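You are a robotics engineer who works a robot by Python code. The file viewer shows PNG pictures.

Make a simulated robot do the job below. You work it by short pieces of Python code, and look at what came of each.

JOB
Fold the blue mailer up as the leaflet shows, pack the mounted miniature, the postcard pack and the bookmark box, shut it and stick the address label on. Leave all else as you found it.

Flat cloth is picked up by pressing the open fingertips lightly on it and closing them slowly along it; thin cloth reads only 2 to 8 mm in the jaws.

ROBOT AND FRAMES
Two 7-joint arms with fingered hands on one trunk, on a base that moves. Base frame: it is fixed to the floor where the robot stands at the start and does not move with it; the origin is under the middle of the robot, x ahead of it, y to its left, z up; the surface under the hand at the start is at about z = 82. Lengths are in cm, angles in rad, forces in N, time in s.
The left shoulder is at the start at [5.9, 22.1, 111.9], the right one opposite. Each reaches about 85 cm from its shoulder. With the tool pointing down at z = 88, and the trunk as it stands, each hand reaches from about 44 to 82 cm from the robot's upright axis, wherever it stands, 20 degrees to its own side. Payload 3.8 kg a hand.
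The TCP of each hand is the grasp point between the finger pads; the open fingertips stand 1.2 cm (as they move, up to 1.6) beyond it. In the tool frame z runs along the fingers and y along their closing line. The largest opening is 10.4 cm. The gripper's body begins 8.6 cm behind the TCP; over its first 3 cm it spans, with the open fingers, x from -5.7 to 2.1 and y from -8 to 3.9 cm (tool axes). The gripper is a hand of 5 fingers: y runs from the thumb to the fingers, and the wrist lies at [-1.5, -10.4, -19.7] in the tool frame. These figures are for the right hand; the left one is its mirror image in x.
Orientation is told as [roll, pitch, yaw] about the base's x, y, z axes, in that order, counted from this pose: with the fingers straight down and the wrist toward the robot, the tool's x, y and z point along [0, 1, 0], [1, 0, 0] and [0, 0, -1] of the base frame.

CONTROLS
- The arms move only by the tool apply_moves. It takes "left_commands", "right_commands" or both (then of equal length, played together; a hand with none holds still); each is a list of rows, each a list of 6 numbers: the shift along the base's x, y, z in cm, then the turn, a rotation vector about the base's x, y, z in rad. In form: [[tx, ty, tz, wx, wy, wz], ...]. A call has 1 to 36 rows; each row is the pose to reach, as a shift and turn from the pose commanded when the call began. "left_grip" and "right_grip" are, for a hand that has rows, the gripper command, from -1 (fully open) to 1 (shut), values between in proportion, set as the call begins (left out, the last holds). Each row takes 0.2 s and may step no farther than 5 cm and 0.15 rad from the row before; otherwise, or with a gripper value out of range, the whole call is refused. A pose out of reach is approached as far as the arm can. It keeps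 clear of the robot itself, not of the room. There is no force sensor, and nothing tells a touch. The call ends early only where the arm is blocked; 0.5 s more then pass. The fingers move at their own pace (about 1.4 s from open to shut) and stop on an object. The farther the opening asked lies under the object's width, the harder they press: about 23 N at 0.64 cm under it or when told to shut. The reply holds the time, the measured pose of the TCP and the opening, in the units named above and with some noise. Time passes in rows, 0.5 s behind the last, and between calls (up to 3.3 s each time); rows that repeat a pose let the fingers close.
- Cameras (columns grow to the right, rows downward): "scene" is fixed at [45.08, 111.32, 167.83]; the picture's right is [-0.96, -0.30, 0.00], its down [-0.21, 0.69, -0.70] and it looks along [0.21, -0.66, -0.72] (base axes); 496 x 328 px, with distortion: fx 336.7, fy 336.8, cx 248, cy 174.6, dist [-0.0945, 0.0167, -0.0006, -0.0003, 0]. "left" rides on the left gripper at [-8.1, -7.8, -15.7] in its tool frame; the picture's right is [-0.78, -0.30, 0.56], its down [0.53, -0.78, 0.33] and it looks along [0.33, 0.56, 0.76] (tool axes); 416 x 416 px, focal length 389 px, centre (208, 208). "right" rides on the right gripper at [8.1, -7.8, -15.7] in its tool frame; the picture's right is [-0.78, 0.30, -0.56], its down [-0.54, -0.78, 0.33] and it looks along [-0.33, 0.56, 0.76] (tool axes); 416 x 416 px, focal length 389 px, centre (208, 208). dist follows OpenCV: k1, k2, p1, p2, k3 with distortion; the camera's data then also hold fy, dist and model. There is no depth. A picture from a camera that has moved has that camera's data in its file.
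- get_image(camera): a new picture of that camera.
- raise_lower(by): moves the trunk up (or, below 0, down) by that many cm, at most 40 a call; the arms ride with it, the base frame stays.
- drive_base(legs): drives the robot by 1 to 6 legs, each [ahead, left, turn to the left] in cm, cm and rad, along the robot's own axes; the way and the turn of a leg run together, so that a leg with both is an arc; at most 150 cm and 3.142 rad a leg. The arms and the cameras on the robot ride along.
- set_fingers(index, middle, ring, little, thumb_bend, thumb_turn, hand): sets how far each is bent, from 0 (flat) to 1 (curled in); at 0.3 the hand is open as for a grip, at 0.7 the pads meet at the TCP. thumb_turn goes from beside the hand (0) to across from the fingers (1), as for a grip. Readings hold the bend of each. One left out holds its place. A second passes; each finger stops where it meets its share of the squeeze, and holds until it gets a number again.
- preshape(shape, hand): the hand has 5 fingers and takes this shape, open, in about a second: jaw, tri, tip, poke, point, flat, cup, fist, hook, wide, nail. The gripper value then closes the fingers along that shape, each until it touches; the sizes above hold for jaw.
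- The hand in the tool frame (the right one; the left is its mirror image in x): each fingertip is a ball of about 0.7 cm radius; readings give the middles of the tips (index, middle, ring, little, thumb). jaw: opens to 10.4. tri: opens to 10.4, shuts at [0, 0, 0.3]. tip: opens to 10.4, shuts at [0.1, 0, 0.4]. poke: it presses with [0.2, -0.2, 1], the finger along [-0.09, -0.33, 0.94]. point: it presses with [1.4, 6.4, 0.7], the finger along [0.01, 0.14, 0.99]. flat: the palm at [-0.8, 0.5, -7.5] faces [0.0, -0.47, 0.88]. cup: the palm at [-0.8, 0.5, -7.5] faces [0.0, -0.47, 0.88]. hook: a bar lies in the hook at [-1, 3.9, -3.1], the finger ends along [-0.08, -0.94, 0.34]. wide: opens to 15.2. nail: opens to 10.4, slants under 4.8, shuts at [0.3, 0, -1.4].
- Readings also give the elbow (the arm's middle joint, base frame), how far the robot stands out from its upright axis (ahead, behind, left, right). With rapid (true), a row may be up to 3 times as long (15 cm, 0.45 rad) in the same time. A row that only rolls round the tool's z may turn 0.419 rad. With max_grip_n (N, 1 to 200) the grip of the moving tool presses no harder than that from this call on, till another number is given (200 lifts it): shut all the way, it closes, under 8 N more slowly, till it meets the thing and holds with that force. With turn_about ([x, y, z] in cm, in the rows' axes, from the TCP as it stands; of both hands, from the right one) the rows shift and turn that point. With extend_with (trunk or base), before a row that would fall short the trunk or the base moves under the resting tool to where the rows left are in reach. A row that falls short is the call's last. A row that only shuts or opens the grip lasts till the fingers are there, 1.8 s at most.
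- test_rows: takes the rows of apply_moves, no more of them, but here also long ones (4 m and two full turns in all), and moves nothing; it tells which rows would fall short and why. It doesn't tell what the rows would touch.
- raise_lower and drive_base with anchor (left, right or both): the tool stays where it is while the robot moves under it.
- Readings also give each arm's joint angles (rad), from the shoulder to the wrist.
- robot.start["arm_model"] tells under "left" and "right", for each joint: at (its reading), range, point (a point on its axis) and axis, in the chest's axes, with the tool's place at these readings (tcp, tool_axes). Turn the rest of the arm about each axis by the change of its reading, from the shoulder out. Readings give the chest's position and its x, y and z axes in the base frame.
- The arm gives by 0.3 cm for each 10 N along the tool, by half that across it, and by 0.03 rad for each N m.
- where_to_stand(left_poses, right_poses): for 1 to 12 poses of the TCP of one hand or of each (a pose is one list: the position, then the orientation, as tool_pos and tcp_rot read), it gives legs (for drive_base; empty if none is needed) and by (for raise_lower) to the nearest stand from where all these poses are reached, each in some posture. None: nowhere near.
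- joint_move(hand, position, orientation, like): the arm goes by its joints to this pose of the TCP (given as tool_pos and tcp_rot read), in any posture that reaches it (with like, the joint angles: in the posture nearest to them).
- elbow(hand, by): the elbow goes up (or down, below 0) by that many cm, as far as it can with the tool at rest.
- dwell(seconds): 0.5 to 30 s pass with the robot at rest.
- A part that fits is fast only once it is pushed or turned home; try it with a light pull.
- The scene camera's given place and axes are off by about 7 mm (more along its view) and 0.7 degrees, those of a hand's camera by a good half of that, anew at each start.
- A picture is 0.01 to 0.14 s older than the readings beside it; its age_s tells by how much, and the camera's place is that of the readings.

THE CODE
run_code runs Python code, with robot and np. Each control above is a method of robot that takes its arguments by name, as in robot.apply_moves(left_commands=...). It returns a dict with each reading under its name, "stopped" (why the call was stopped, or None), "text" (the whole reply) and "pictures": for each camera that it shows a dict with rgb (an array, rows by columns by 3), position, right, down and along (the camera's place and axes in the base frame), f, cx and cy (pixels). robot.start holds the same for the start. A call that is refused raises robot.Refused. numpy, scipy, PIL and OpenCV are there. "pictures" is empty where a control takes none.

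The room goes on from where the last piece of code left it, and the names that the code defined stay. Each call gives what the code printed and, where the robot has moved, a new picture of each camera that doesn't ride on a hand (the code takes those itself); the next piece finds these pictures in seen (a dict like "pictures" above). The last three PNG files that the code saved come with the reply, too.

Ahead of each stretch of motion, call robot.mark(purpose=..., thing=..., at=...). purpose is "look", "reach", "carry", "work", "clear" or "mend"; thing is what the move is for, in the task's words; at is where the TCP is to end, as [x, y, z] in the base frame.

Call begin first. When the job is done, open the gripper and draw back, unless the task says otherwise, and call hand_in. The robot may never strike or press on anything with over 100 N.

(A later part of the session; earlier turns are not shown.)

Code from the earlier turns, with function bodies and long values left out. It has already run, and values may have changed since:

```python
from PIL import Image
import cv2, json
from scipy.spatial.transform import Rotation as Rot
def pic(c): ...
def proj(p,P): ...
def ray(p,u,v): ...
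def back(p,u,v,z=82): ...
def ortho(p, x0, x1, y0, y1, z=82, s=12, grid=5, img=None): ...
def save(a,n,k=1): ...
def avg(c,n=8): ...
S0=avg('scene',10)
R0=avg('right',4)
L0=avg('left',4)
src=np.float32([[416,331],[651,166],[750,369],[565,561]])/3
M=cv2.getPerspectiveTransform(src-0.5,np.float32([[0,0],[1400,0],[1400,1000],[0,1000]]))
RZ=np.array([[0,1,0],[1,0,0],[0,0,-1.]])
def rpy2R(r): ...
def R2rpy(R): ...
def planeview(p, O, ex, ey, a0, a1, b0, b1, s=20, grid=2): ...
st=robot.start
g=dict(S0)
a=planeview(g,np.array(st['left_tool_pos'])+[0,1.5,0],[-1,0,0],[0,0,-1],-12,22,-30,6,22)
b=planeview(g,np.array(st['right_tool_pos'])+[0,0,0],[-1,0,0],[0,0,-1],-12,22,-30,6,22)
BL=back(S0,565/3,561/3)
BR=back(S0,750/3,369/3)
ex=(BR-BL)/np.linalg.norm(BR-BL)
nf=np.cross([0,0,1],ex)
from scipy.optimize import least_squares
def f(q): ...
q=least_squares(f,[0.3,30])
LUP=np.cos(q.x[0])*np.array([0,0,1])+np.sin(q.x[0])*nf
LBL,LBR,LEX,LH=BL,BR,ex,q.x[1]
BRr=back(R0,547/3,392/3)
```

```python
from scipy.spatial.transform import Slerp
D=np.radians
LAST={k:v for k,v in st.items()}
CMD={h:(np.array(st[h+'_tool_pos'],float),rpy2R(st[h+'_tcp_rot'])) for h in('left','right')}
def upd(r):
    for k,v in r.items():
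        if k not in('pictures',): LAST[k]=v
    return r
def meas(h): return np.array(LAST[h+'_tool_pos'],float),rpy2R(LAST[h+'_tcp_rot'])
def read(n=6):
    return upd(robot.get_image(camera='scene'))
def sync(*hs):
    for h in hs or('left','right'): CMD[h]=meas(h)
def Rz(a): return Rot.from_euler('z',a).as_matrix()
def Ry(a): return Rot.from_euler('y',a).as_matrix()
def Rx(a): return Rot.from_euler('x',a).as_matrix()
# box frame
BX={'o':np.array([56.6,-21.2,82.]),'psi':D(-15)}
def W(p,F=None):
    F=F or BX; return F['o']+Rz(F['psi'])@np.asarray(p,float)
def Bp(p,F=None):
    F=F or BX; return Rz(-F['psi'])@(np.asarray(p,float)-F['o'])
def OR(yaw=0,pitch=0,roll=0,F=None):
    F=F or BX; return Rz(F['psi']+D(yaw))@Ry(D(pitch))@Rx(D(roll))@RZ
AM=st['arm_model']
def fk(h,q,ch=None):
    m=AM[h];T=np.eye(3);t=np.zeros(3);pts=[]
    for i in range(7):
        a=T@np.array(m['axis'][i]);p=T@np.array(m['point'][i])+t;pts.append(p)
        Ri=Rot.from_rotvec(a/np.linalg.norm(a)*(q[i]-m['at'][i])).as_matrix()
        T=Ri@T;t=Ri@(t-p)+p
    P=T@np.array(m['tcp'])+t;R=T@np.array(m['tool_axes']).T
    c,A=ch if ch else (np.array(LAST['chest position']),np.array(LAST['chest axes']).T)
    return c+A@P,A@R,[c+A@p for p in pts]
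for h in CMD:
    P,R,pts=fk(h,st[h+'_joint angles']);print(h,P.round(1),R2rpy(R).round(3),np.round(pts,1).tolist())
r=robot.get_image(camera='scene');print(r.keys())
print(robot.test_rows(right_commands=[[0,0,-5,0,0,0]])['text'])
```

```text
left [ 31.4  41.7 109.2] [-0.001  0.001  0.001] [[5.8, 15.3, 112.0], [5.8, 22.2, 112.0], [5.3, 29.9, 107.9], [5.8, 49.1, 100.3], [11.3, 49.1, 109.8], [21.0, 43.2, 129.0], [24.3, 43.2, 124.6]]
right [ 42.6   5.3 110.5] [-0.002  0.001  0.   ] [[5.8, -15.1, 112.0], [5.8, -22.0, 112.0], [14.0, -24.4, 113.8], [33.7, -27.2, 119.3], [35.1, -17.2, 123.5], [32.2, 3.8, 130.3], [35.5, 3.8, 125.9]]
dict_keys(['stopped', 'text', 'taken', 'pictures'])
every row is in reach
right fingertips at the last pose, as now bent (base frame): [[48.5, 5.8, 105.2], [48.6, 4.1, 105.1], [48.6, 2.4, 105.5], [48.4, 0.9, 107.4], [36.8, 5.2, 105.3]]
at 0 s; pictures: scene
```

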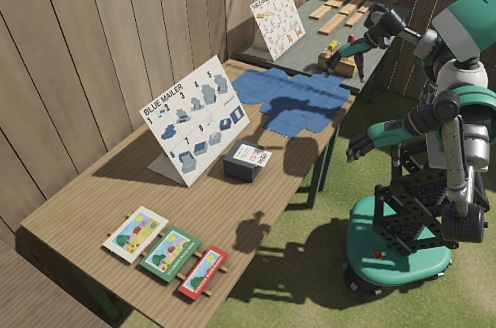

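```python
from scipy.interpolate import PchipInterpolator
def dense(start,wps,n=20):
    Ps=[start[0]]+[np.asarray(w[0],float) for w in wps];Rs=[start[1]]
    for w in wps: Rs.append(Rs[-1] if w[1] is None else w[1])
    Ps=np.array(Ps);Rr=Rot.from_matrix(np.array(Rs))
    d=np.linalg.norm(np.diff(Ps,axis=0),axis=1);a=(Rr[1:]*Rr[:-1].inv()).magnitude()
    t=np.r_[0,np.cumsum(np.maximum(np.maximum(d,a*20),1e-3))]
    tt=np.concatenate([np.linspace(t[i],t[i+1],n,endpoint=False) for i in range(len(t)-1)]+[t[-1:]])
    P=PchipInterpolator(t,Ps,axis=0)(tt) if len(t)>2 else Ps[0]+(tt/t[-1])[:,None]*(Ps[1]-Ps[0])
    return P,Slerp(t,Rr)(np.clip(tt,0,t[-1]))
def plan(left=None,right=None,v=3.5,w=0.12,nmin=1,locked=False):
    paths={h:dense(CMD[h],x) for h,x in(('left',left),('right',right)) if x}
    cost={}
    for h,(P,R) in paths.items():
        cost[h]=np.maximum(np.maximum(np.linalg.norm(np.diff(P,axis=0),axis=1)/v,(R[1:]*R[:-1].inv()).magnitude()/w),1e-6)
    if locked and len(paths)==2:
        c=np.maximum(cost['left'],cost['right']);cost={h:c for h in cost}
    L=max(c.sum() for c in cost.values())
    N=max(int(np.ceil(L+(1.0 if L>2 else 0))),nmin,1)
    wts=np.ones(N)
    if N>2: wts[0]=0.55;wts[-1]=0.45
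    s=np.cumsum(wts)/wts.sum()
    out={}
    for h,(P,R) in paths.items():
        c=np.r_[0,np.cumsum(cost[h])];c/=c[-1]
        out[h]=(np.stack([np.interp(s,c,P[:,k]) for k in range(3)],1),Slerp(c,R)(np.clip(s,0,1)).as_matrix())
    return out,N
def rows_of(h,P,R):
    p0,R0=CMD[h]
    return [[float(x) for x in np.r_[p-p0,Rot.from_matrix(r@R0.T).as_rotvec()]] for p,r in zip(P,R)]
def report(hs=('left','right')):
    for h in hs:
        p,R=meas(h);e=Rz(-BX['psi'])@(p-CMD[h][0]);ea=Rot.from_matrix(R@CMD[h][1].T).as_rotvec()
        print(f" {h}: box {Bp(p).round(2)} err {e.round(2)} rot {np.degrees(ea).round(1)} grip {LAST[h+'_grip_width']} bend {LAST[h+'_bend']} q {np.round(LAST[h+'_joint angles'],2).tolist()} elbow {Bp(LAST[h+'_elbow']).round(0)}")
def test(left=None,right=None,**k):
    out,N=plan(left,right,**k)
    idx=np.unique(np.round(np.linspace(0,N-1,min(N,36))).astype(int))
    r=robot.test_rows(**{h+'_commands':rows_of(h,P[idx],R[idx]) for h,(P,R) in out.items()})
    print(N,'rows:',r['text'][:900]);return 'every row is in reach' in r['text']
def go(left=None,right=None,lg=None,rg=None,v=3.5,w=0.12,nmin=1,hold=0,locked=False,quiet=False,**kw):
    out,N=plan(left,right,v,w,nmin,locked)
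    if hold:
        out={h:(np.concatenate([P,np.repeat(P[-1:],hold,0)]),np.concatenate([R,np.repeat(R[-1:],hold,0)])) for h,(P,R) in out.items()};N+=hold
    ok=True
    for i in range(0,N,36):
        a={h+'_commands':rows_of(h,P[i:i+36],R[i:i+36]) for h,(P,R) in out.items()}
        if i==0:
            if lg is not None:a['left_grip']=float(lg)
            if rg is not None:a['right_grip']=float(rg)
        r=upd(robot.apply_moves(**a,**kw))
        if r['stopped']:
            print('STOPPED',r['stopped']);print(r['text']);sync(*out.keys());ok=False;break
        for h,(P,R) in out.items(): CMD[h]=(P[i:i+36][-1].copy(),R[i:i+36][-1].copy())
    if not quiet: print('t',LAST['time_s'],'rows',N);report()
    return ok
def mark(purpose,thing,at): robot.mark(purpose=purpose,thing=thing,at=[round(float(x),1) for x in at])
def tips(h):
    p,R=meas(h);return np.array([Bp(p+R@np.array(t)) for t in LAST[h+'_fingertips']]).round(2)
def base(): return np.array(LAST['robot x, y, heading'],float)
def leg_to(x,y,hd):
    b=base();d=Rz(-b[2])@np.array([x-b[0],y-b[1],0]);return [float(d[0]),float(d[1]),float(hd-b[2])]
hd=D(-14);tgt=np.array([56.6,-21.2])-66*np.array([np.cos(hd),np.sin(hd)])
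print(tgt,leg_to(*tgt,hd))
mark('reach','blue mailer',[35,-10,110.6])
r=upd(robot.drive_base(legs=[leg_to(*tgt,hd)]));print(r['text']);sync()
```

```text
[-7.43951793 -5.23315489] [-7.204326004477347, -5.074790672556807, -0.24134609527920614]
time_s: 1.6
left_tool_pos: [32.74, 28.62, 109.21]
left_tcp_rot: [-0.002, 0.001, -0.242]
left_grip_width: 10.38
left_shape: jaw
left_bend: [0.3, 0.3, 0.3, 0.3, 0.3, 0.97]
left_fingertips: [[-0.62, 5.85, 0.27], [1.15, 5.85, 0.48], [2.82, 6.06, 0.03], [4.27, 5.69, -1.96], [-0.07, -5.93, 0.25]]
left_joint angles: [0.059, 1.075, 1.107, 2.295, 1.478, -2.009, 0.297]
left_elbow: [9.81, 41.95, 100.46]
right_tool_pos: [34.83, -9.4, 110.49]
right_tcp_rot: [-0.001, 0.0, -0.239]
right_grip_width: 10.36
right_shape: jaw
right_bend: [0.3, 0.3, 0.3, 0.3, 0.3, 0.97]
right_fingertips: [[0.53, 5.88, 0.25], [-1.13, 5.9, 0.4], [-2.79, 5.9, -0.04], [-4.21, 5.69, -1.86], [-0.03, -5.89, 0.13]]
right_joint angles: [1.965, 0.272, -1.22, 1.89, -1.904, 1.901, -1.653]
right_elbow: [18.72, -38.74, 119.46]
trunk travel left (down, up): [-20.0, 25.6]
robot x, y, heading: [-7.83, -4.26, -0.245]
stands out: [50.2, 37.9, 55.6, 34.7]
chest position: [-5.96, -4.8, 112.58]
chest axes: [[0.9567, -0.2357, -0.171], [0.2394, 0.9709, 0.0009], [0.1658, -0.0418, 0.9853]]
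at 2 s; pictures: scene
```

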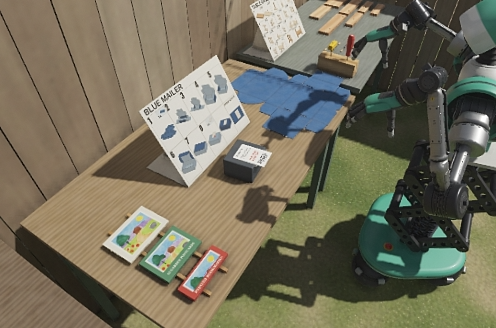

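```python
def camof(h,p,R):
    s=1 if h=='right' else -1
    p0={'left':L0,'right':R0}[h];P0=np.array(st[h+'_tool_pos']);Rr=rpy2R(st[h+'_tcp_rot'])
    M=R@Rr.T
    return dict(position=p+M@(p0['position']-P0),right=M@p0['right'],down=M@p0['down'],along=M@p0['along'],f=389.2,cx=208.,cy=208.)
LC=np.array([LBL,LBR,LBR+LH*LUP,LBL+LH*LUP])
for pos,yaw,pit in[([60,22,108],-8,-12),([60,18,108],0,-12),([58,22,108],-5,-15),([62,24,108],-10,-15)]:
    c=camof('left',np.array(pos,float),OR(yaw,pit));print(pos,yaw,pit,c['position'].round(0),proj(c,LC)[0].round(0).tolist())
pts=np.array([W(p) for p in[[-15,-12,0],[-8,-27,0],[8,-27,0],[31,-19,0],[38,-11,0],[38,11,0],[8,12,0],[-8,12,0],[0,-40,0]]])
for pos,yaw,pit in[([-10,-26,24],0,0),([-10,-26,24],-10,0),([-14,-22,26],-15,0),([-8,-30,26],10,5),([-8,-30,26],0,5)]:
    c=camof('right',W(pos),OR(yaw,pit));print(pos,yaw,pit,Bp(c['position']).round(0),proj(c,pts)[0].round(0).tolist())
```

```text
[60, 22, 108] -8 -12 [ 47.  19. 122.] [[134.0, 349.0], [367.0, 160.0], [203.0, -42.0], [-28.0, 201.0]]
[60, 18, 108] 0 -12 [ 47.  13. 122.] [[128.0, 334.0], [373.0, 177.0], [217.0, -47.0], [-18.0, 182.0]]
[58, 22, 108] -5 -15 [ 44.  18. 121.] [[139.0, 338.0], [375.0, 164.0], [221.0, -38.0], [-4.0, 187.0]]
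[62, 24, 108] -10 -15 [ 48.  22. 121.] [[149.0, 367.0], [392.0, 167.0], [224.0, -34.0], [-13.0, 212.0]]
[-10, -26, 24] 0 0 [-18. -18.  40.] [[-131.0, 310.0], [85.0, 312.0], [147.0, 191.0], [162.0, 45.0], [135.0, -16.0], [-4.0, -137.0], [-217.0, -50.0], [-436.0, 49.0], [210.0, 299.0]]
[-10, -26, 24] -10 0 [-16. -17.  40.] [[-141.0, 345.0], [82.0, 309.0], [125.0, 177.0], [116.0, 18.0], [77.0, -47.0], [-105.0, -175.0], [-336.0, -39.0], [-573.0, 116.0], [203.0, 275.0]]
[-14, -22, 26] -15 0 [-20. -12.  42.] [[-59.0, 321.0], [119.0, 282.0], [142.0, 163.0], [118.0, 13.0], [76.0, -49.0], [-104.0, -162.0], [-277.0, -8.0], [-435.0, 147.0], [218.0, 247.0]]
[-8, -30, 26] 10 5 [-16. -23.  42.] [[-159.0, 246.0], [48.0, 290.0], [139.0, 184.0], [186.0, 46.0], [172.0, -16.0], [58.0, -142.0], [-158.0, -85.0], [-363.0, -24.0], [182.0, 303.0]]
[-8, -30, 26] 0 5 [-14. -22.  42.] [[-179.0, 288.0], [45.0, 294.0], [118.0, 173.0], [144.0, 18.0], [118.0, -48.0], [-32.0, -180.0], [-266.0, -81.0], [-491.0, 25.0], [179.0, 284.0]]
at 2 s; pictures: none, as the robot has not moved
```

```python
def lp(a,b): return LBL+a*(LBR-LBL)+b*LH*LUP
key=np.array([lp(.11,.22),lp(.31,.66),lp(.88,.7),lp(.5,.22)])
for pos,yaw,pit in[([58,20,108],8,-12),([60,18,108],10,-12),([60,16,108],12,-12),([60,20,108],8,-10)]:
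    c=camof('left',np.array(pos,float),OR(yaw,pit));print(pos,yaw,pit,proj(c,key)[0].round(0).tolist())
Lw=[(np.array([60,19,108.]),OR(9,-11))];Rw=[(W([-12,-17,26]),OR(0,0))]
if test(Lw,Rw):
    mark('look','leaflet',Lw[-1][0])
    go(Lw,Rw)
    L1=avg('left',4);R1=avg('right',4)
    save(L1['rgb'],'l.png',2.5);save(R1['rgb'],'r.png',2.5)
    save(planeview(L1,LBL,LEX,-LUP,-2,44,-32,2,32,0),'leaf.png')
```

```text
[58, 20, 108] 8 -12 [[143.0, 240.0], [128.0, 139.0], [273.0, 17.0], [230.0, 190.0]]
[60, 18, 108] 10 -12 [[140.0, 250.0], [125.0, 149.0], [275.0, 30.0], [228.0, 203.0]]
[60, 16, 108] 12 -12 [[135.0, 250.0], [121.0, 151.0], [269.0, 37.0], [221.0, 207.0]]
[60, 20, 108] 8 -10 [[140.0, 243.0], [123.0, 140.0], [275.0, 13.0], [229.0, 192.0]]
10 rows: every row is in reach
left fingertips at the last pose, as now bent (base frame): [[65.8, 17.8, 108.8], [66.1, 19.5, 108.7], [66.3, 21.2, 109.1], [65.8, 22.8, 110.9], [54.4, 19.6, 106.6]]
right fingertips at the last pose, as now bent (base frame): [[46.5, -35.4, 107.7], [46.1, -37.0, 107.6], [45.7, -38.7, 108.0], [45.1, -40.1, 109.9], [35.0, -32.9, 107.8]]
t 4.2 rows 10
 left: box [-7.11 39.92 25.72] err [ 0.01  0.21 -0.28] rot [ 0.3 -0.   0. ] grip 10.38 bend [0.3, 0.3, 0.3, 0.3, 0.3, 0.97] q [-0.33, 2.01, 0.63, 1.7, 1.48, -0.89, 0.68] elbow [-53.  48.  41.]
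 right: box [-11.99 -16.85  25.96] err [ 0.01  0.15 -0.04] rot [ 0.1 -0.  -0.2] grip 10.36 bend [0.3, 0.3, 0.3, 0.3, 0.3, 0.97] q [1.96, 0.93, -1.36, 1.89, -1.86, 1.53, -2.18] elbow [-41. -43.  35.]
at 4 s; pictures: scene, l.png, r.png, leaf.png
```

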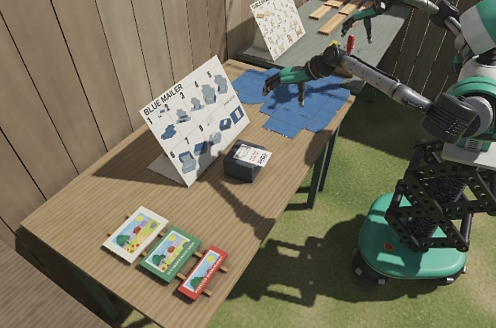

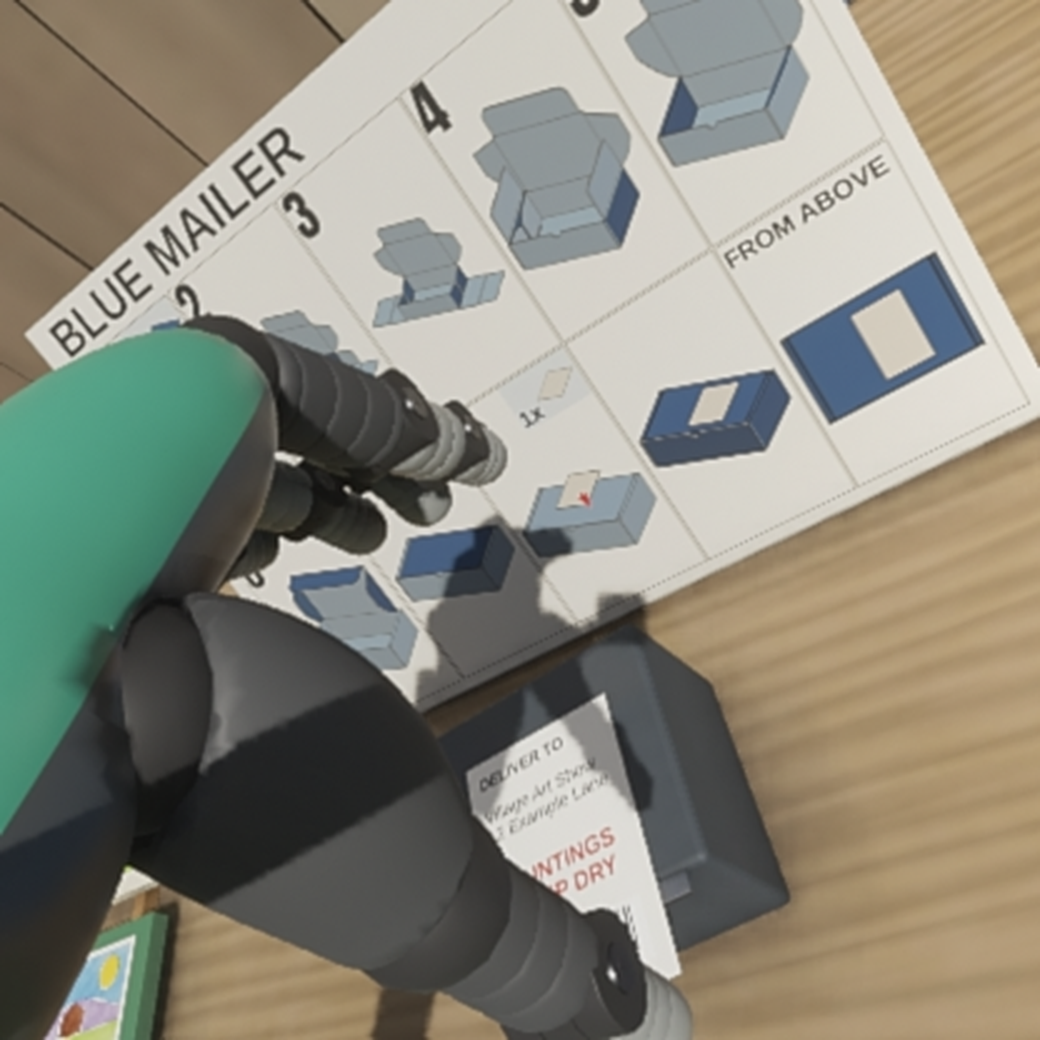

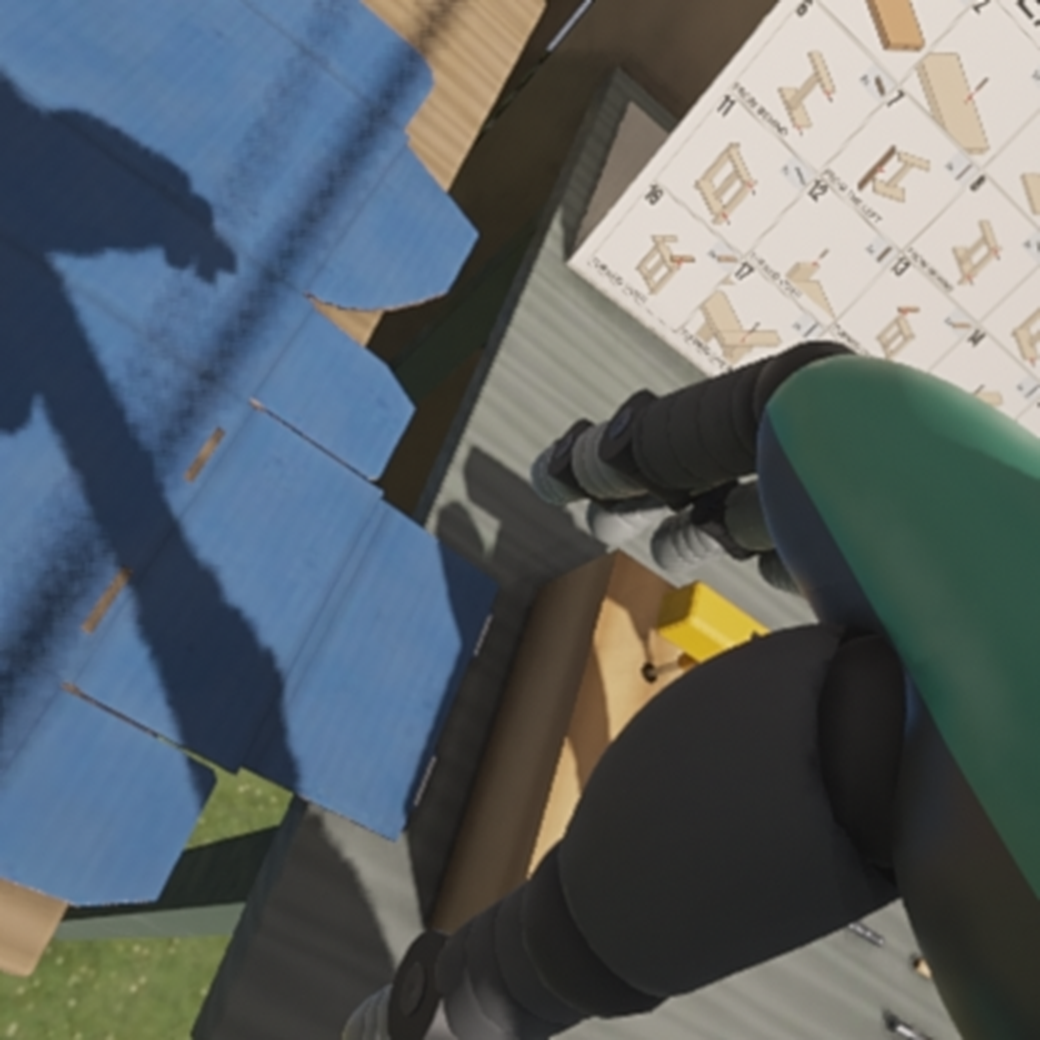

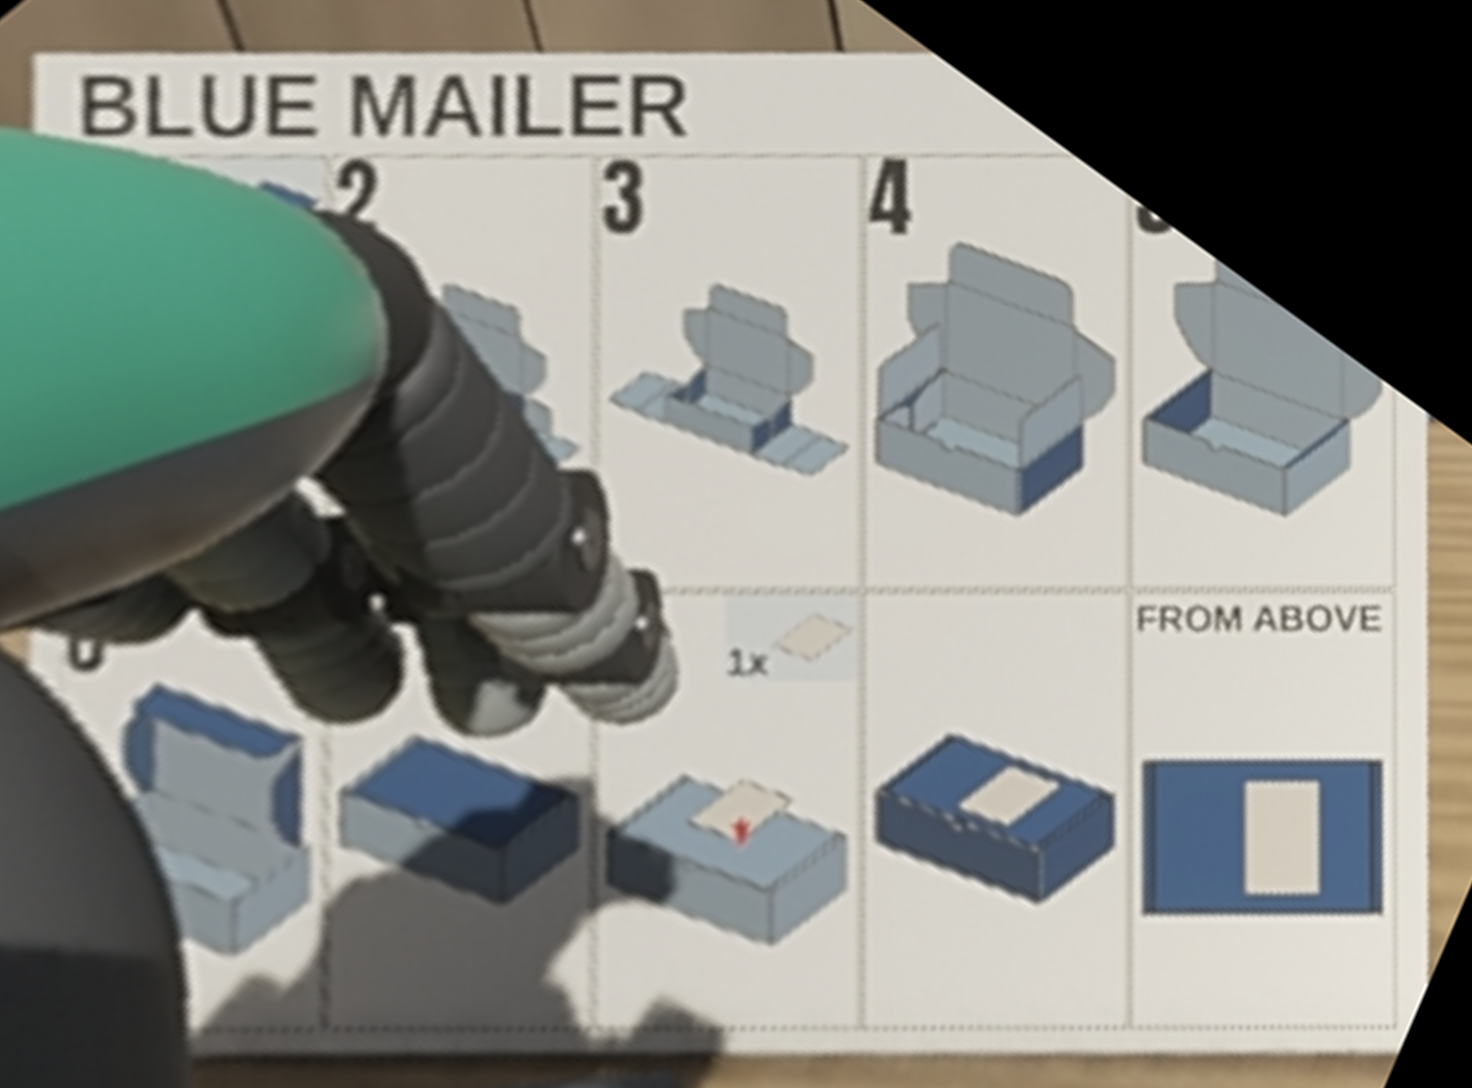

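```python
def bview(p,X0,X1,Y0,Y1,Z=0.2,s=18,grid=4,F=None,gam=1):
    # up=+X, left=+Y in box frame
    F=F or BX
    Xs=np.arange(X1,X0,-1/s);Ys=np.arange(Y1,Y0,-1/s);X,Y=np.meshgrid(Xs,Ys,indexing='ij')
    P=np.stack([X,Y,np.full_like(X,Z)],-1)@Rz(F['psi']).T+F['o']
    uv,zz=proj(p,P);uv[zz<0]=-10
    o=cv2.remap(p['rgb'].astype('f4'),uv[...,0].astype('f4')-0.5,uv[...,1].astype('f4')-0.5,cv2.INTER_CUBIC)
    o=np.ascontiguousarray((255*(np.clip(o,0,255)/255)**gam).astype('u1'))
    if grid:
        for x in np.arange(np.ceil(X0/grid)*grid,X1,grid):
            r=int(round((X1-x)*s));cv2.putText(o,f'{x:g}',(2,r+4),0,0.45,(255,0,0),1,cv2.LINE_AA)
            for y in np.arange(np.ceil(Y0/grid)*grid,Y1,grid):
                cv2.drawMarker(o,(int(round((Y1-y)*s)),r),(255,255,0),cv2.MARKER_CROSS,5,1)
        for y in np.arange(np.ceil(Y0/grid)*grid,Y1,grid):
            cv2.putText(o,f'{y:g}',(int(round((Y1-y)*s))-10,12),0,0.45,(255,0,0),1,cv2.LINE_AA)
    return o
def tri(*obs):
    A=np.zeros((3,3));b=np.zeros(3);L=[]
    for p,u,v in obs:
        d=ray(p,u,v);M=np.eye(3)-np.outer(d,d);A+=M;b+=M@p['position'];L.append((M,p['position']))
    P=np.linalg.solve(A,b);return P,max(np.linalg.norm(M@(P-c)) for M,c in L)
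save(bview(R1,-22,42,-36,4,s=22),'a.png')
save(bview(R0,-22,34,-16,32,s=22),'b.png')
S1=avg('scene',8)
save(S1['rgb'][0:150,215:415],'c.png',7)
```

```text
at 4 s; pictures: a.png, b.png, c.png
```

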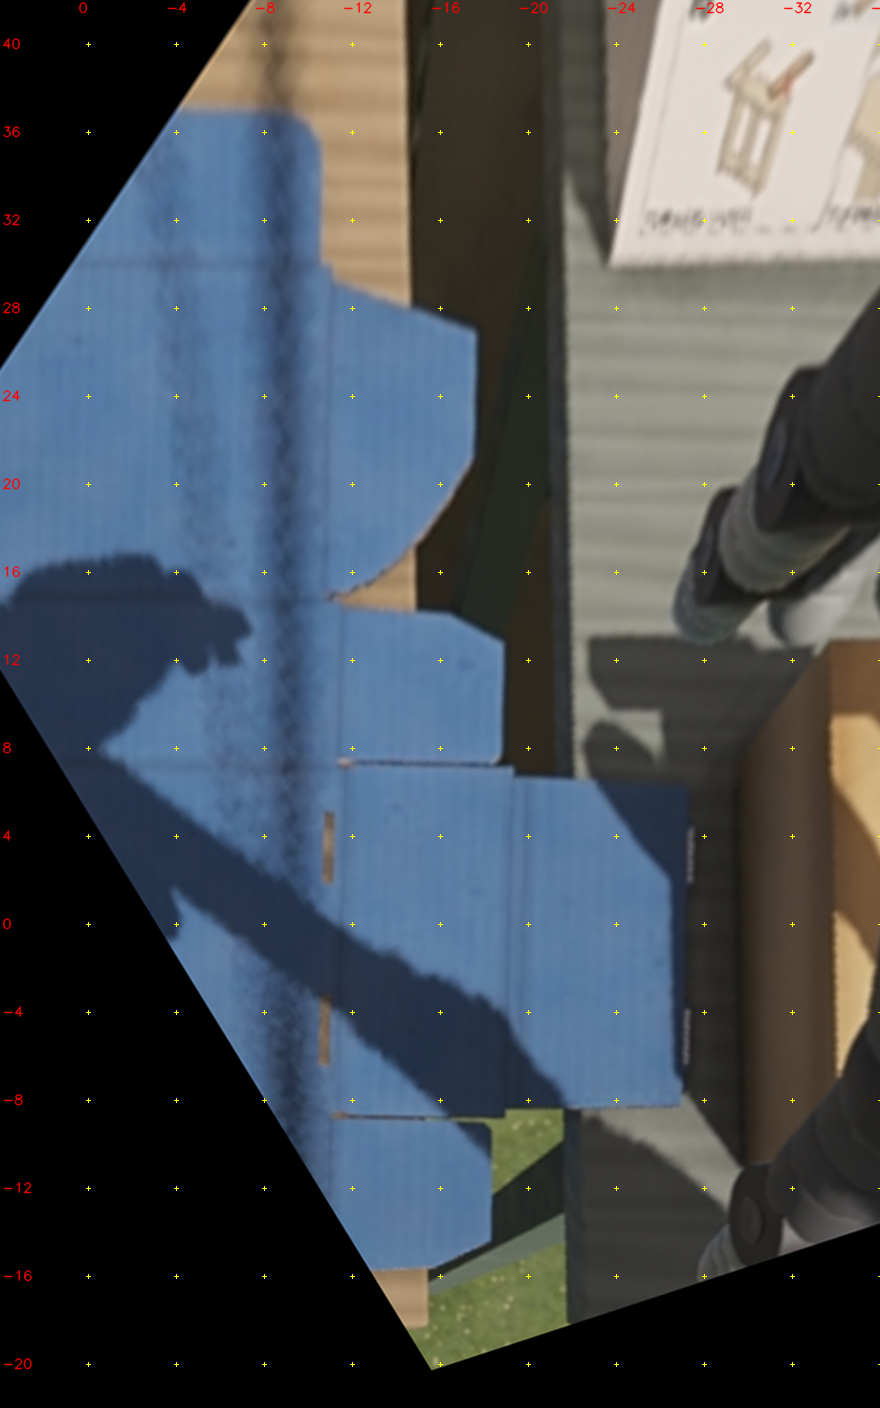

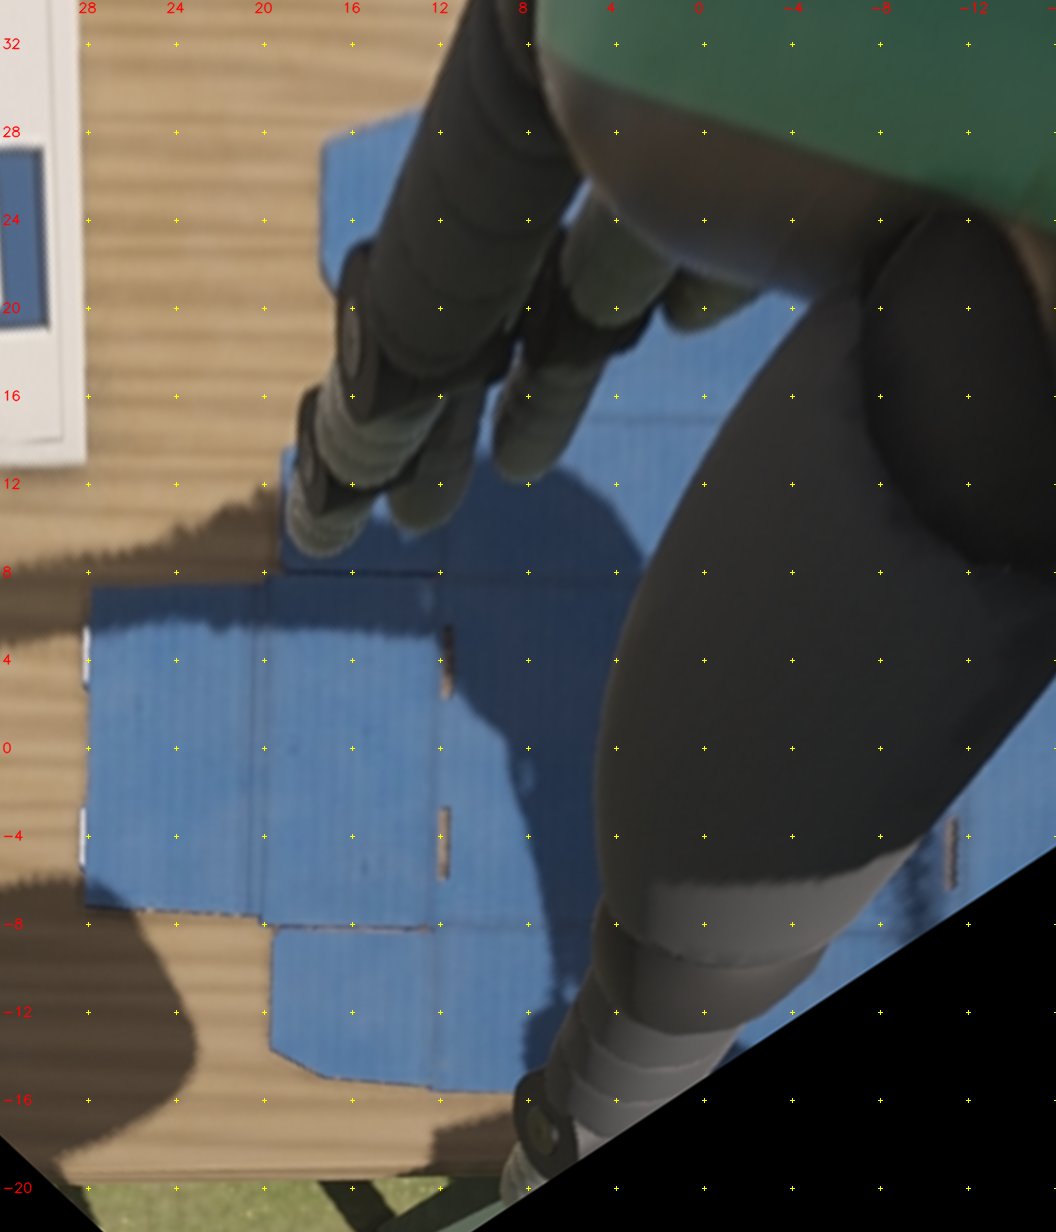

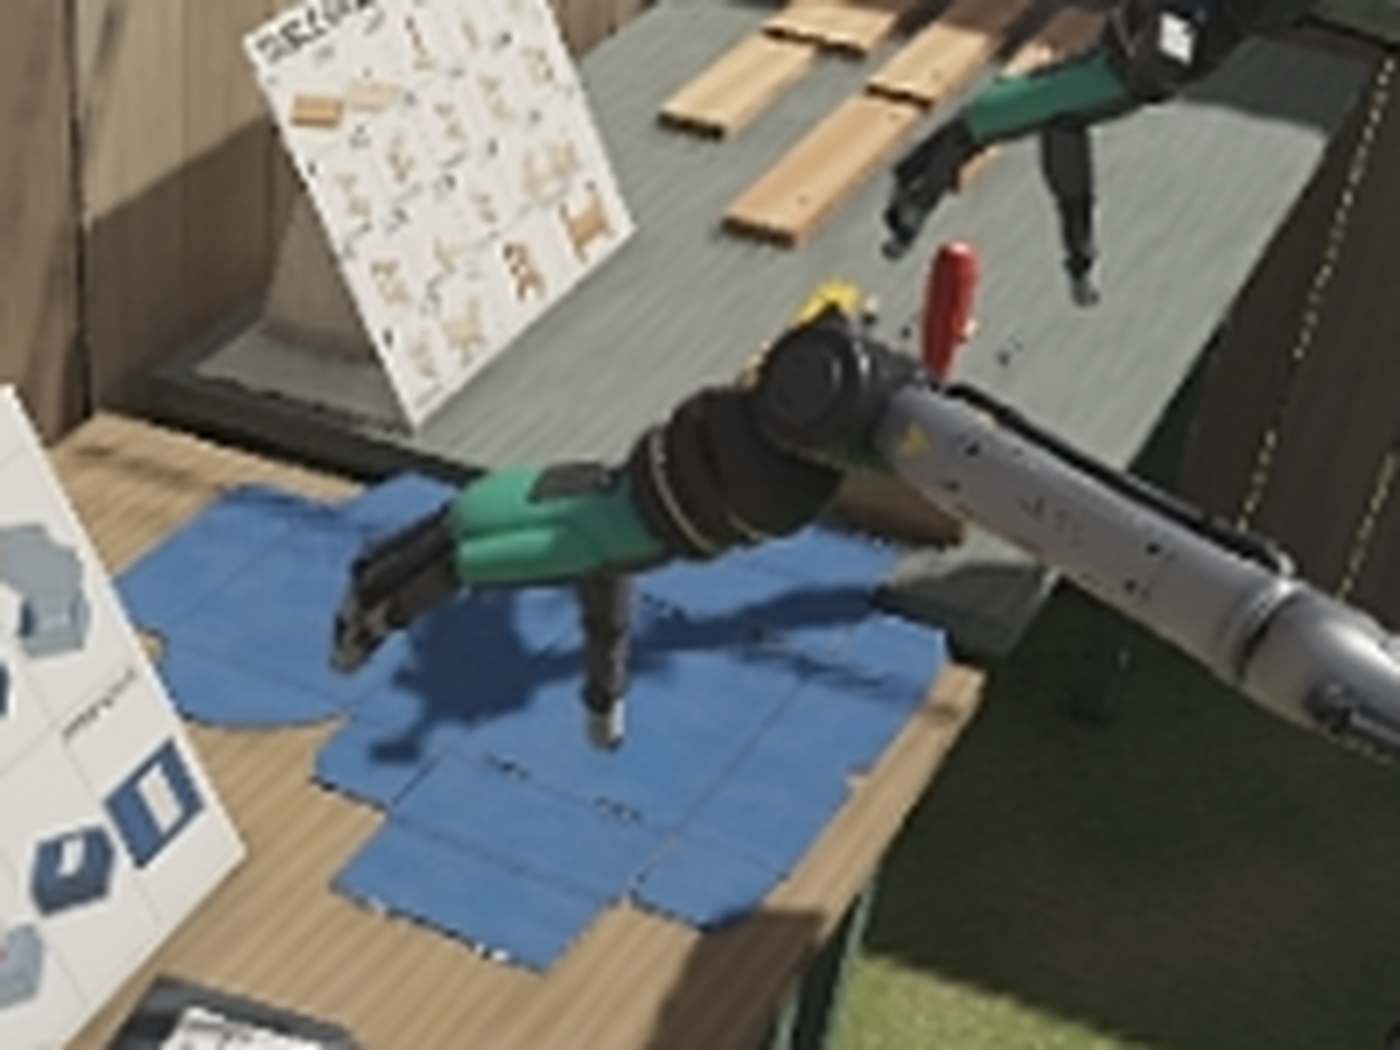

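```python
Sd=seen['scene']
P,e=tri((R1,567/2.5,262/2.5),(S1,215+415/7,428/7));print('grey leaflet BL',Bp(P).round(1),e)
P,e=tri((R1,617/2.5,68/2.5),(S1,215+143/7,372/7));print('grey table far corner',Bp(P).round(1),e)
P,e=tri((R1,617/2.5,551/2.5),(S0,215+826/8,40+125/8));print('block top far corner',Bp(P).round(1),e)
P,e=tri((R1,398/2.5,839/2.5),(S0,215+1030/8,40+310/8));print('blank right front corner',Bp(P).round(1),e)
P,e=tri((R1,478/2.5,236/2.5),(S0,215+470/8,40+218/8));print('flap corner',Bp(P).round(1),e)
P,e=tri((R1,106/2.5,600/2.5),(R0,912/3,1192/3));print('slot RF',Bp(P).round(1),e)
P,e=tri((R0,547/3,392/3),(S0,750/3,369/3));print('leaflet BR',Bp(P).round(1),e)
P,e=tri((R0,285/3,634/3),(S1,215+542/7,972/7));print('blank left front corner',Bp(P).round(1),e)
P,e=tri((R0,490/3,457/3),(S1,215+330/7,885/7));print('blank left back corner',Bp(P).round(1),e)
P,e=tri((L0,582/3,140/3),(S0,565/3,561/3));print('leaflet BL',Bp(P).round(1),e)
P,e=tri((L1,790/2.5,900/2.5),(L0,1060/3,100/3),(R0,20/3,273/3));print('stand front right bottom',Bp(P).round(1),e)
P,e=tri((L1,681/2.5,972/2.5),(L0,991/3,63/3));print('label front right',Bp(P).round(1),e)
P,e=tri((L1,606/2.5,694/2.5),(R0,152/3,18/3));print('label back right',Bp(P).round(1),e)
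for z in(82,80,78,76): print(z,Bp(back(R1,440/2.5,480/2.5,z)).round(1),Bp(back(R1,567/2.5,262/2.5,z)).round(1),Bp(back(S1,215+415/7,428/7,z)).round(1))
```

```text
grey leaflet BL [ 31.5 -24.1  -0.3] 0.5382299496803677
grey table far corner [ 55.2 -22.   -1.1] 0.656626829960124
block top far corner [  9.5 -30.6   5.9] 0.952266613821336
blank right front corner [ -7.1 -27.    0.1] 0.9003658721255531
flap corner [ 28.3 -17.9  -0.3] 0.6906276172038498
slot RF [ -5.1 -10.7   0.8] 0.008468107939687507
leaflet BR [14.4 28.1 -0.8] 0.23044613069969652
blank left front corner [-5.9 28.1 -0.7] 0.6305969438064013
blank left back corner [ 8.7 27.7 -0.7] 0.41388044888764114
leaflet BL [13.2 70.4 -0.4] 0.11405595359352923
stand front right bottom [-4.4 45.1  1.2] 0.14173178530624841
label front right [-7.8 46.7  8.1] 0.04261338172210564
label back right [ 3.7 48.5  7.7] 0.056283374730776735
82 [  9.9 -21.9   0. ] [ 30.4 -23.7   0. ] [ 32.  -24.4   0. ]
80 [ 11.3 -22.5  -2. ] [ 32.8 -24.5  -2. ] [ 33.8 -27.9  -2. ]
78 [ 12.8 -23.1  -4. ] [ 35.2 -25.2  -4. ] [ 35.6 -31.4  -4. ]
76 [ 14.2 -23.8  -6. ] [ 37.6 -25.9  -6. ] [ 37.4 -34.9  -6. ]
at 4 s; pictures: none, as the robot has not moved
```

```python
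def hitY(p,u,v,Y):
    o=Bp(p['position']);d=Rz(-BX['psi'])@ray(p,u,v);return o+d*(Y-o[1])/d[1]
def hitX(p,u,v,X):
    o=Bp(p['position']);d=Rz(-BX['psi'])@ray(p,u,v);return o+d*(X-o[0])/d[0]
def hitZ(p,u,v,Z):
    o=Bp(p['position']);d=Rz(-BX['psi'])@ray(p,u,v);return o+d*(Z-o[2])/d[2]
for Y in(-31,-33,-35): print('screwdriver top',hitY(S1,215+955/7,243/7,Y).round(1),'yellow',hitY(S1,215+835/7,283/7,Y).round(1))
print('hole',hitZ(R1,650/2.5,672/2.5,6).round(1))
P,e=tri((R1,700/2.5,585/2.5),(S1,215+800/7,310/7));print('yellow',Bp(P).round(1),e)
print('robot',Bp([*base()[:2],82]).round(1),np.degrees(base()[2]))
# table edge from R0,R1,L0
for p,u,v in[(R0,10/3,815/3),(R0,400/3,1130/3),(R1,30/2.5,975/2.5),(L0,1200/3,380/3),(L0,400/3,690/3),(R1,545/2.5,2/2.5),(R1,448/2.5,190/2.5),(R1,66/2.5,905/2.5)]:
    print(hitZ(p,u,v,0).round(1))
print(LAST['left_fingertips'],LAST['right_fingertips'])
```

```text
screwdriver top [ -4.4 -31.   21. ] yellow [  3.3 -31.   16.2]
screwdriver top [ -3.9 -33.   20.2] yellow [  4.  -33.   15.3]
screwdriver top [ -3.4 -35.   19.3] yellow [  4.6 -35.   14.4]
hole [  3.1 -34.    6. ]
yellow [  4.8 -30.8  13.2] 0.8824049462542268
robot [-66.6  -0.3   0. ] -13.922874421679005
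[-19.1  29.9   0. ]
[-18.2  11.9   0. ]
[-18.2 -15.5   0. ]
[-19.6  43.9   0. ]
[-19.5  85.1   0. ]
[ 51.9 -14.1   0. ]
[ 28.6 -14.7   0. ]
[-15.7 -15.4   0. ]
[[-0.62, 5.85, 0.27], [1.15, 5.85, 0.48], [2.82, 6.06, 0.03], [4.27, 5.69, -1.96], [-0.07, -5.93, 0.25]] [[0.53, 5.88, 0.25], [-1.13, 5.9, 0.4], [-2.79, 5.9, -0.04], [-4.21, 5.69, -1.86], [-0.03, -5.89, 0.13]]
at 4 s; pictures: none, as the robot has not moved
```

```python
OLD=dict(BX)
TF={'o':W([-18.9,0,0],OLD),'psi':D(-13.9)}
BX={'o':W([-0.45,0.3,0],OLD),'psi':D(-16.3)}
print(Bp(BX['o'],TF))
mark('reach','front wall of the mailer',W([-10,-12,0],TF))
r=upd(robot.preshape(shape='point',hand='right'));print(LAST['right_bend'],LAST['right_fingertips'])
r=upd(robot.set_fingers(index=0.0,hand='right'));print(r['text'])
```

```text
[18.45235912 -0.0542481   0.        ]
[0.27, 0.98, 0.96, 0.95, 0.96, 0.57] [[1.32, 6.39, -0.03], [-1.01, -0.7, -5.46], [-2.5, -1.19, -5.69], [-3.75, -0.98, -6.07], [1.83, 3.42, -2.7]]
time_s: 7.7
left_tool_pos: [60.08, 19.18, 107.71]
left_tcp_rot: [0.005, -0.192, -0.104]
left_grip_width: 10.38
left_shape: jaw
left_bend: [0.3, 0.3, 0.3, 0.3, 0.3, 0.97]
left_fingertips: [[-0.62, 5.85, 0.27], [1.15, 5.85, 0.48], [2.82, 6.06, 0.03], [4.27, 5.69, -1.96], [-0.07, -5.93, 0.25]]
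left_joint angles: [-0.328, 2.012, 0.63, 1.7, 1.473, -0.894, 0.677]
left_elbow: [18.07, 38.56, 122.98]
right_tool_pos: [40.61, -34.41, 108.0]
right_tcp_rot: [0.001, 0.0, -0.265]
right_grip_width: 5.32
right_shape: fingers
right_bend: [0.0, 1.0, 1.0, 0.98, 1.0, 0.87]
right_fingertips: [[1.22, 9.95, -2.81], [-1.06, -0.75, -5.72], [-2.5, -0.95, -6.21], [-3.63, -0.92, -6.34], [1.78, 3.13, -2.59]]
right_joint angles: [1.962, 0.934, -1.361, 1.895, -1.859, 1.531, -2.178]
right_elbow: [5.9, -52.83, 117.19]
trunk travel left (down, up): [-20.0, 25.6]
robot x, y, heading: [-7.79, -4.24, -0.243]
stands out: [67.4, 37.9, 55.1, 51.0]
chest position: [-5.84, -4.66, 112.56]
chest axes: [[0.9566, -0.2354, -0.1719], [0.2389, 0.971, 0.0], [0.1669, -0.041, 0.9851]]
at 8 s; pictures: scene
```

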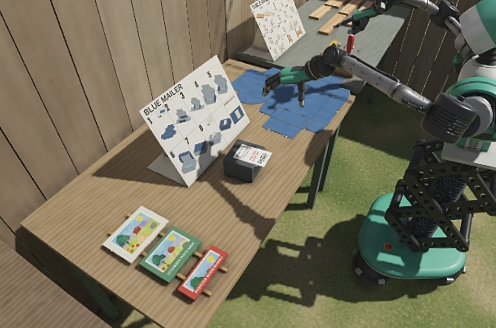

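```python
ITIP=np.array([1.22,9.95,-2.81])
def tipat(p,R,t=None): return (np.asarray(p)-R@(ITIP if t is None else t),R)
Lw=[(W([-3,14,16]),OR(-35,-4)),(W([-1.5,2,4]),OR(-70,0))]
Rf=OR(55,-8,F=TF)
Rw=[tipat(W([-6,-13,14],TF),OR(30,-4,F=TF)),tipat(W([-7.5,-10,2],TF),Rf)]
if test(Lw,Rw):
    print(test(None,Rw+[tipat(W([-6,-9,-1.5],TF),Rf),tipat(W([-1.7,-6,-1.8],TF),Rf),tipat(W([6,-5,5],TF),Rf)]))
    mark('reach','base panel of the mailer',Lw[-1][0])
    go(Lw,Rw,lg=0.0)
    print(LAST['left_fingertips']);print(tips('left'));print(tips('right'))
    L2=avg('left',3);R2=avg('right',3)
    save(np.hstack([L2['rgb'],R2['rgb']]),'lr.png',2)
```

```text
15 rows: left hand would fall short: row 12, 13, 14, 15 (row 12: joint 1, 2 at its end (1 is at the shoulder); short by 2.1 cm and 0.07 rad; another posture of the arm reaches the last pose; with extend_with the robot looks for a place from which the rows are in reach)
right hand would fall short: row 7, 8, 9, 10, 11, 12, 13, 14, 15 (row 7: joint 4 at its end (1 is at the shoulder); short by 3.0 cm and 0.052 rad; another posture of the arm reaches the last pose; with extend_with the robot looks for a place from which the rows are in reach)
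left fingertips at the last pose, as now bent (base frame): [[55.2, -24.2, 85.7], [56.9, -24.2, 85.6], [58.6, -24.2, 86.0], [60.1, -23.8, 87.9], [55.1, -12.5, 85.8]]
right fingertips at the last pose, as now bent (base frame): [[28.8, -24.2, 84.0], [22.0, -33.0, 85.4], [22.7, -34.4, 85.9], [23.5, -35.2, 86.1], [23.3, -28.2, 82.9]]
at 8 s; pictures: scene
```

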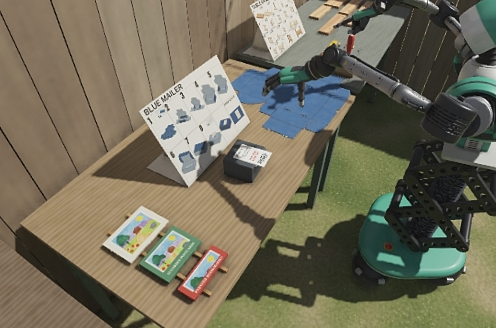

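```python
def rodr(a,t):
    K=np.array([[0,-a[2],a[1]],[a[2],0,-a[0]],[-a[1],a[0],0]]);return np.eye(3)+np.sin(t)*K+(1-np.cos(t))*K@K
AMn={h:dict(ax=np.array(AM[h]['axis'])/np.linalg.norm(AM[h]['axis'],axis=1)[:,None],pt=np.array(AM[h]['point']),at=np.array(AM[h]['at']),rg=np.array(AM[h]['range']),tcp=np.array(AM[h]['tcp']),ta=Rot.from_matrix(np.array(AM[h]['tool_axes']).T).as_matrix()) for h in('left','right')}
def chest(dx=0,dy=0,dz=0):
    hd=base()[2];return np.array(LAST['chest position'])+Rz(hd)@np.array([dx,dy,dz]),Rot.from_matrix(np.array(LAST['chest axes']).T).as_matrix()
def fkj(h,q,ch):
    m=AMn[h];T=ch[1].copy();t=ch[0].copy();ps=[];ax=[]
    for i in range(7):
        a=T@m['ax'][i];p=T@m['pt'][i]+t;ps.append(p);ax.append(a)
        Ri=rodr(a,q[i]-m['at'][i]);T=Ri@T;t=Ri@(t-p)+p
    P=T@m['tcp']+t;ps=np.array(ps);ax=np.array(ax)
    return P,T@m['ta'],ps,np.vstack([np.cross(ax,P-ps).T,20*ax.T])
def ik(h,p,R,q0,ch,it=60,pull=0.0,qp=None):
    q=np.array(q0,float);rg=AMn[h]['rg']
    for k in range(it):
        P,Rc,ps,J=fkj(h,q,ch);e=np.r_[p-P,20*Rot.from_matrix(R@Rc.T).as_rotvec()]
        Ji=J.T@np.linalg.inv(J@J.T+2*np.eye(6));dq=Ji@e
        if pull and k<it-8:
            g=(qp-q) if qp is not None else -((q-rg.mean(1))/(0.5*(rg[:,1]-rg[:,0])))**5
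            dq+=pull*(np.eye(7)-np.linalg.pinv(J)@J)@g
        q=np.clip(q+np.clip(dq,-.3,.3),rg[:,0],rg[:,1])
    P,Rc,ps,J=fkj(h,q,ch);e=np.r_[p-P,20*Rot.from_matrix(R@Rc.T).as_rotvec()]
    return q,np.linalg.norm(e),np.minimum(q-rg[:,0],rg[:,1]-q).min(),ps
def sols(h,p,R,ch,n=14,seed=0):
    rs=np.random.RandomState(seed);rg=AMn[h]['rg'];out=[]
    for i in range(n):
        q,e,mg,ps=ik(h,p,R,rg[:,0]+(0.2+0.6*rs.rand(7))*(rg[:,1]-rg[:,0]),ch,pull=0.5)
        if e<0.3 and not any(np.abs(q-o[0]).max()<0.4 for o in out): out.append((q,mg,ps))
    return sorted(out,key=lambda o:-o[1])
def show(h,pose,ch,name=''):
    print(name,h)
    for q,mg,ps in sols(h,pose[0],pose[1],ch)[:4]: print('   ',q.round(2).tolist(),'mg',round(mg,2),'elbow',Bp(ps[3],TF).round(0),'wrist',Bp(ps[5],TF).round(0))
for dz in(0,12):
    ch=chest(0,0,dz);print('dz',dz)
    show('left',(W([-1.5,2,1.5]),OR(-70,0)),ch,'hold')
    show('right',tipat(W([-6,-9,-1.5],TF),Rf),ch,'front wall')
    show('right',tipat(W([22,-16,-1.5],TF),OR(10,14,F=TF)),ch,'lid')
```

```text
dz 0
hold left
    [1.54, 0.28, -1.46, 0.87, -1.3, 1.01, 2.31] mg 0.68 elbow [-13.  28.  24.] wrist [15. 12. 21.]
    [1.36, 0.22, -1.04, 0.87, 1.46, -1.17, -0.81] mg 0.62 elbow [-14.  27.  20.] wrist [15. 12. 21.]
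front wall right
    [-0.72, 1.93, 0.18, 2.28, -2.48, 0.1, -2.54] mg 0.23 elbow [-32. -49.  34.] wrist [-17. -29.  12.]
    [-0.7, 1.98, 0.14, 2.28, 0.2, -0.08, 1.1] mg 0.23 elbow [-31. -48.  35.] wrist [-17. -29.  12.]
    [-0.22, 0.79, 0.02, 2.28, 1.13, -1.03, -0.57] mg 0.23 elbow [-47. -42.  10.] wrist [-17. -29.  12.]
    [0.18, 1.42, -0.58, 2.28, -1.89, 0.48, 2.88] mg 0.12 elbow [-39. -50.  24.] wrist [-17. -29.  12.]
lid right
    [1.26, 0.75, -1.17, 1.48, 1.02, -1.24, 0.51] mg 0.77 elbow [-21. -39.  20.] wrist [  7. -21.  20.]
    [0.96, 0.57, -0.69, 1.48, 0.75, -1.44, 0.34] mg 0.56 elbow [-22. -36.  14.] wrist [  7. -21.  20.]
    [1.64, 0.79, -1.7, 1.48, -1.87, 1.02, -2.52] mg 0.49 elbow [-19. -40.  27.] wrist [  7. -21.  20.]
    [-1.07, 2.53, 0.77, 1.48, 1.66, -0.68, 0.67] mg 0.04 elbow [-17. -37.  36.] wrist [  7. -21.  20.]
dz 12
hold left
    [1.35, 0.08, -1.39, 0.48, -1.29, 0.93, 2.01] mg 0.45 elbow [-15.  22.  31.] wrist [15. 12. 21.]
    [1.24, 0.04, -0.94, 0.48, 1.41, -1.03, -1.13] mg 0.44 elbow [-15.  21.  29.] wrist [15. 12. 21.]
front wall right
    [1.25, 1.23, -2.0, 1.97, 0.51, -0.09, 0.47] mg 0.55 elbow [-31. -48.  35.] wrist [-17. -29.  12.]
    [-0.21, 0.56, -0.09, 1.97, 1.07, -0.92, -0.91] mg 0.55 elbow [-48. -37.  18.] wrist [-17. -29.  12.]
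    [1.23, 1.23, -1.97, 1.97, -2.57, 0.09, -2.74] mg 0.27 elbow [-32. -48.  35.] wrist [-17. -29.  12.]
lid right
    [1.07, 0.63, -1.17, 1.27, 0.9, -1.02, 0.46] mg 0.98 elbow [-21. -36.  27.] wrist [  7. -21.  20.]
    [0.78, 0.42, -0.6, 1.27, 0.56, -1.22, 0.22] mg 0.79 elbow [-24. -32.  21.] wrist [  7. -21.  20.]
    [1.46, 0.66, -1.79, 1.27, -1.94, 0.78, -2.51] mg 0.5 elbow [-18. -37.  34.] wrist [  7. -21.  20.]
at 8 s; pictures: none, as the robot has not moved
```

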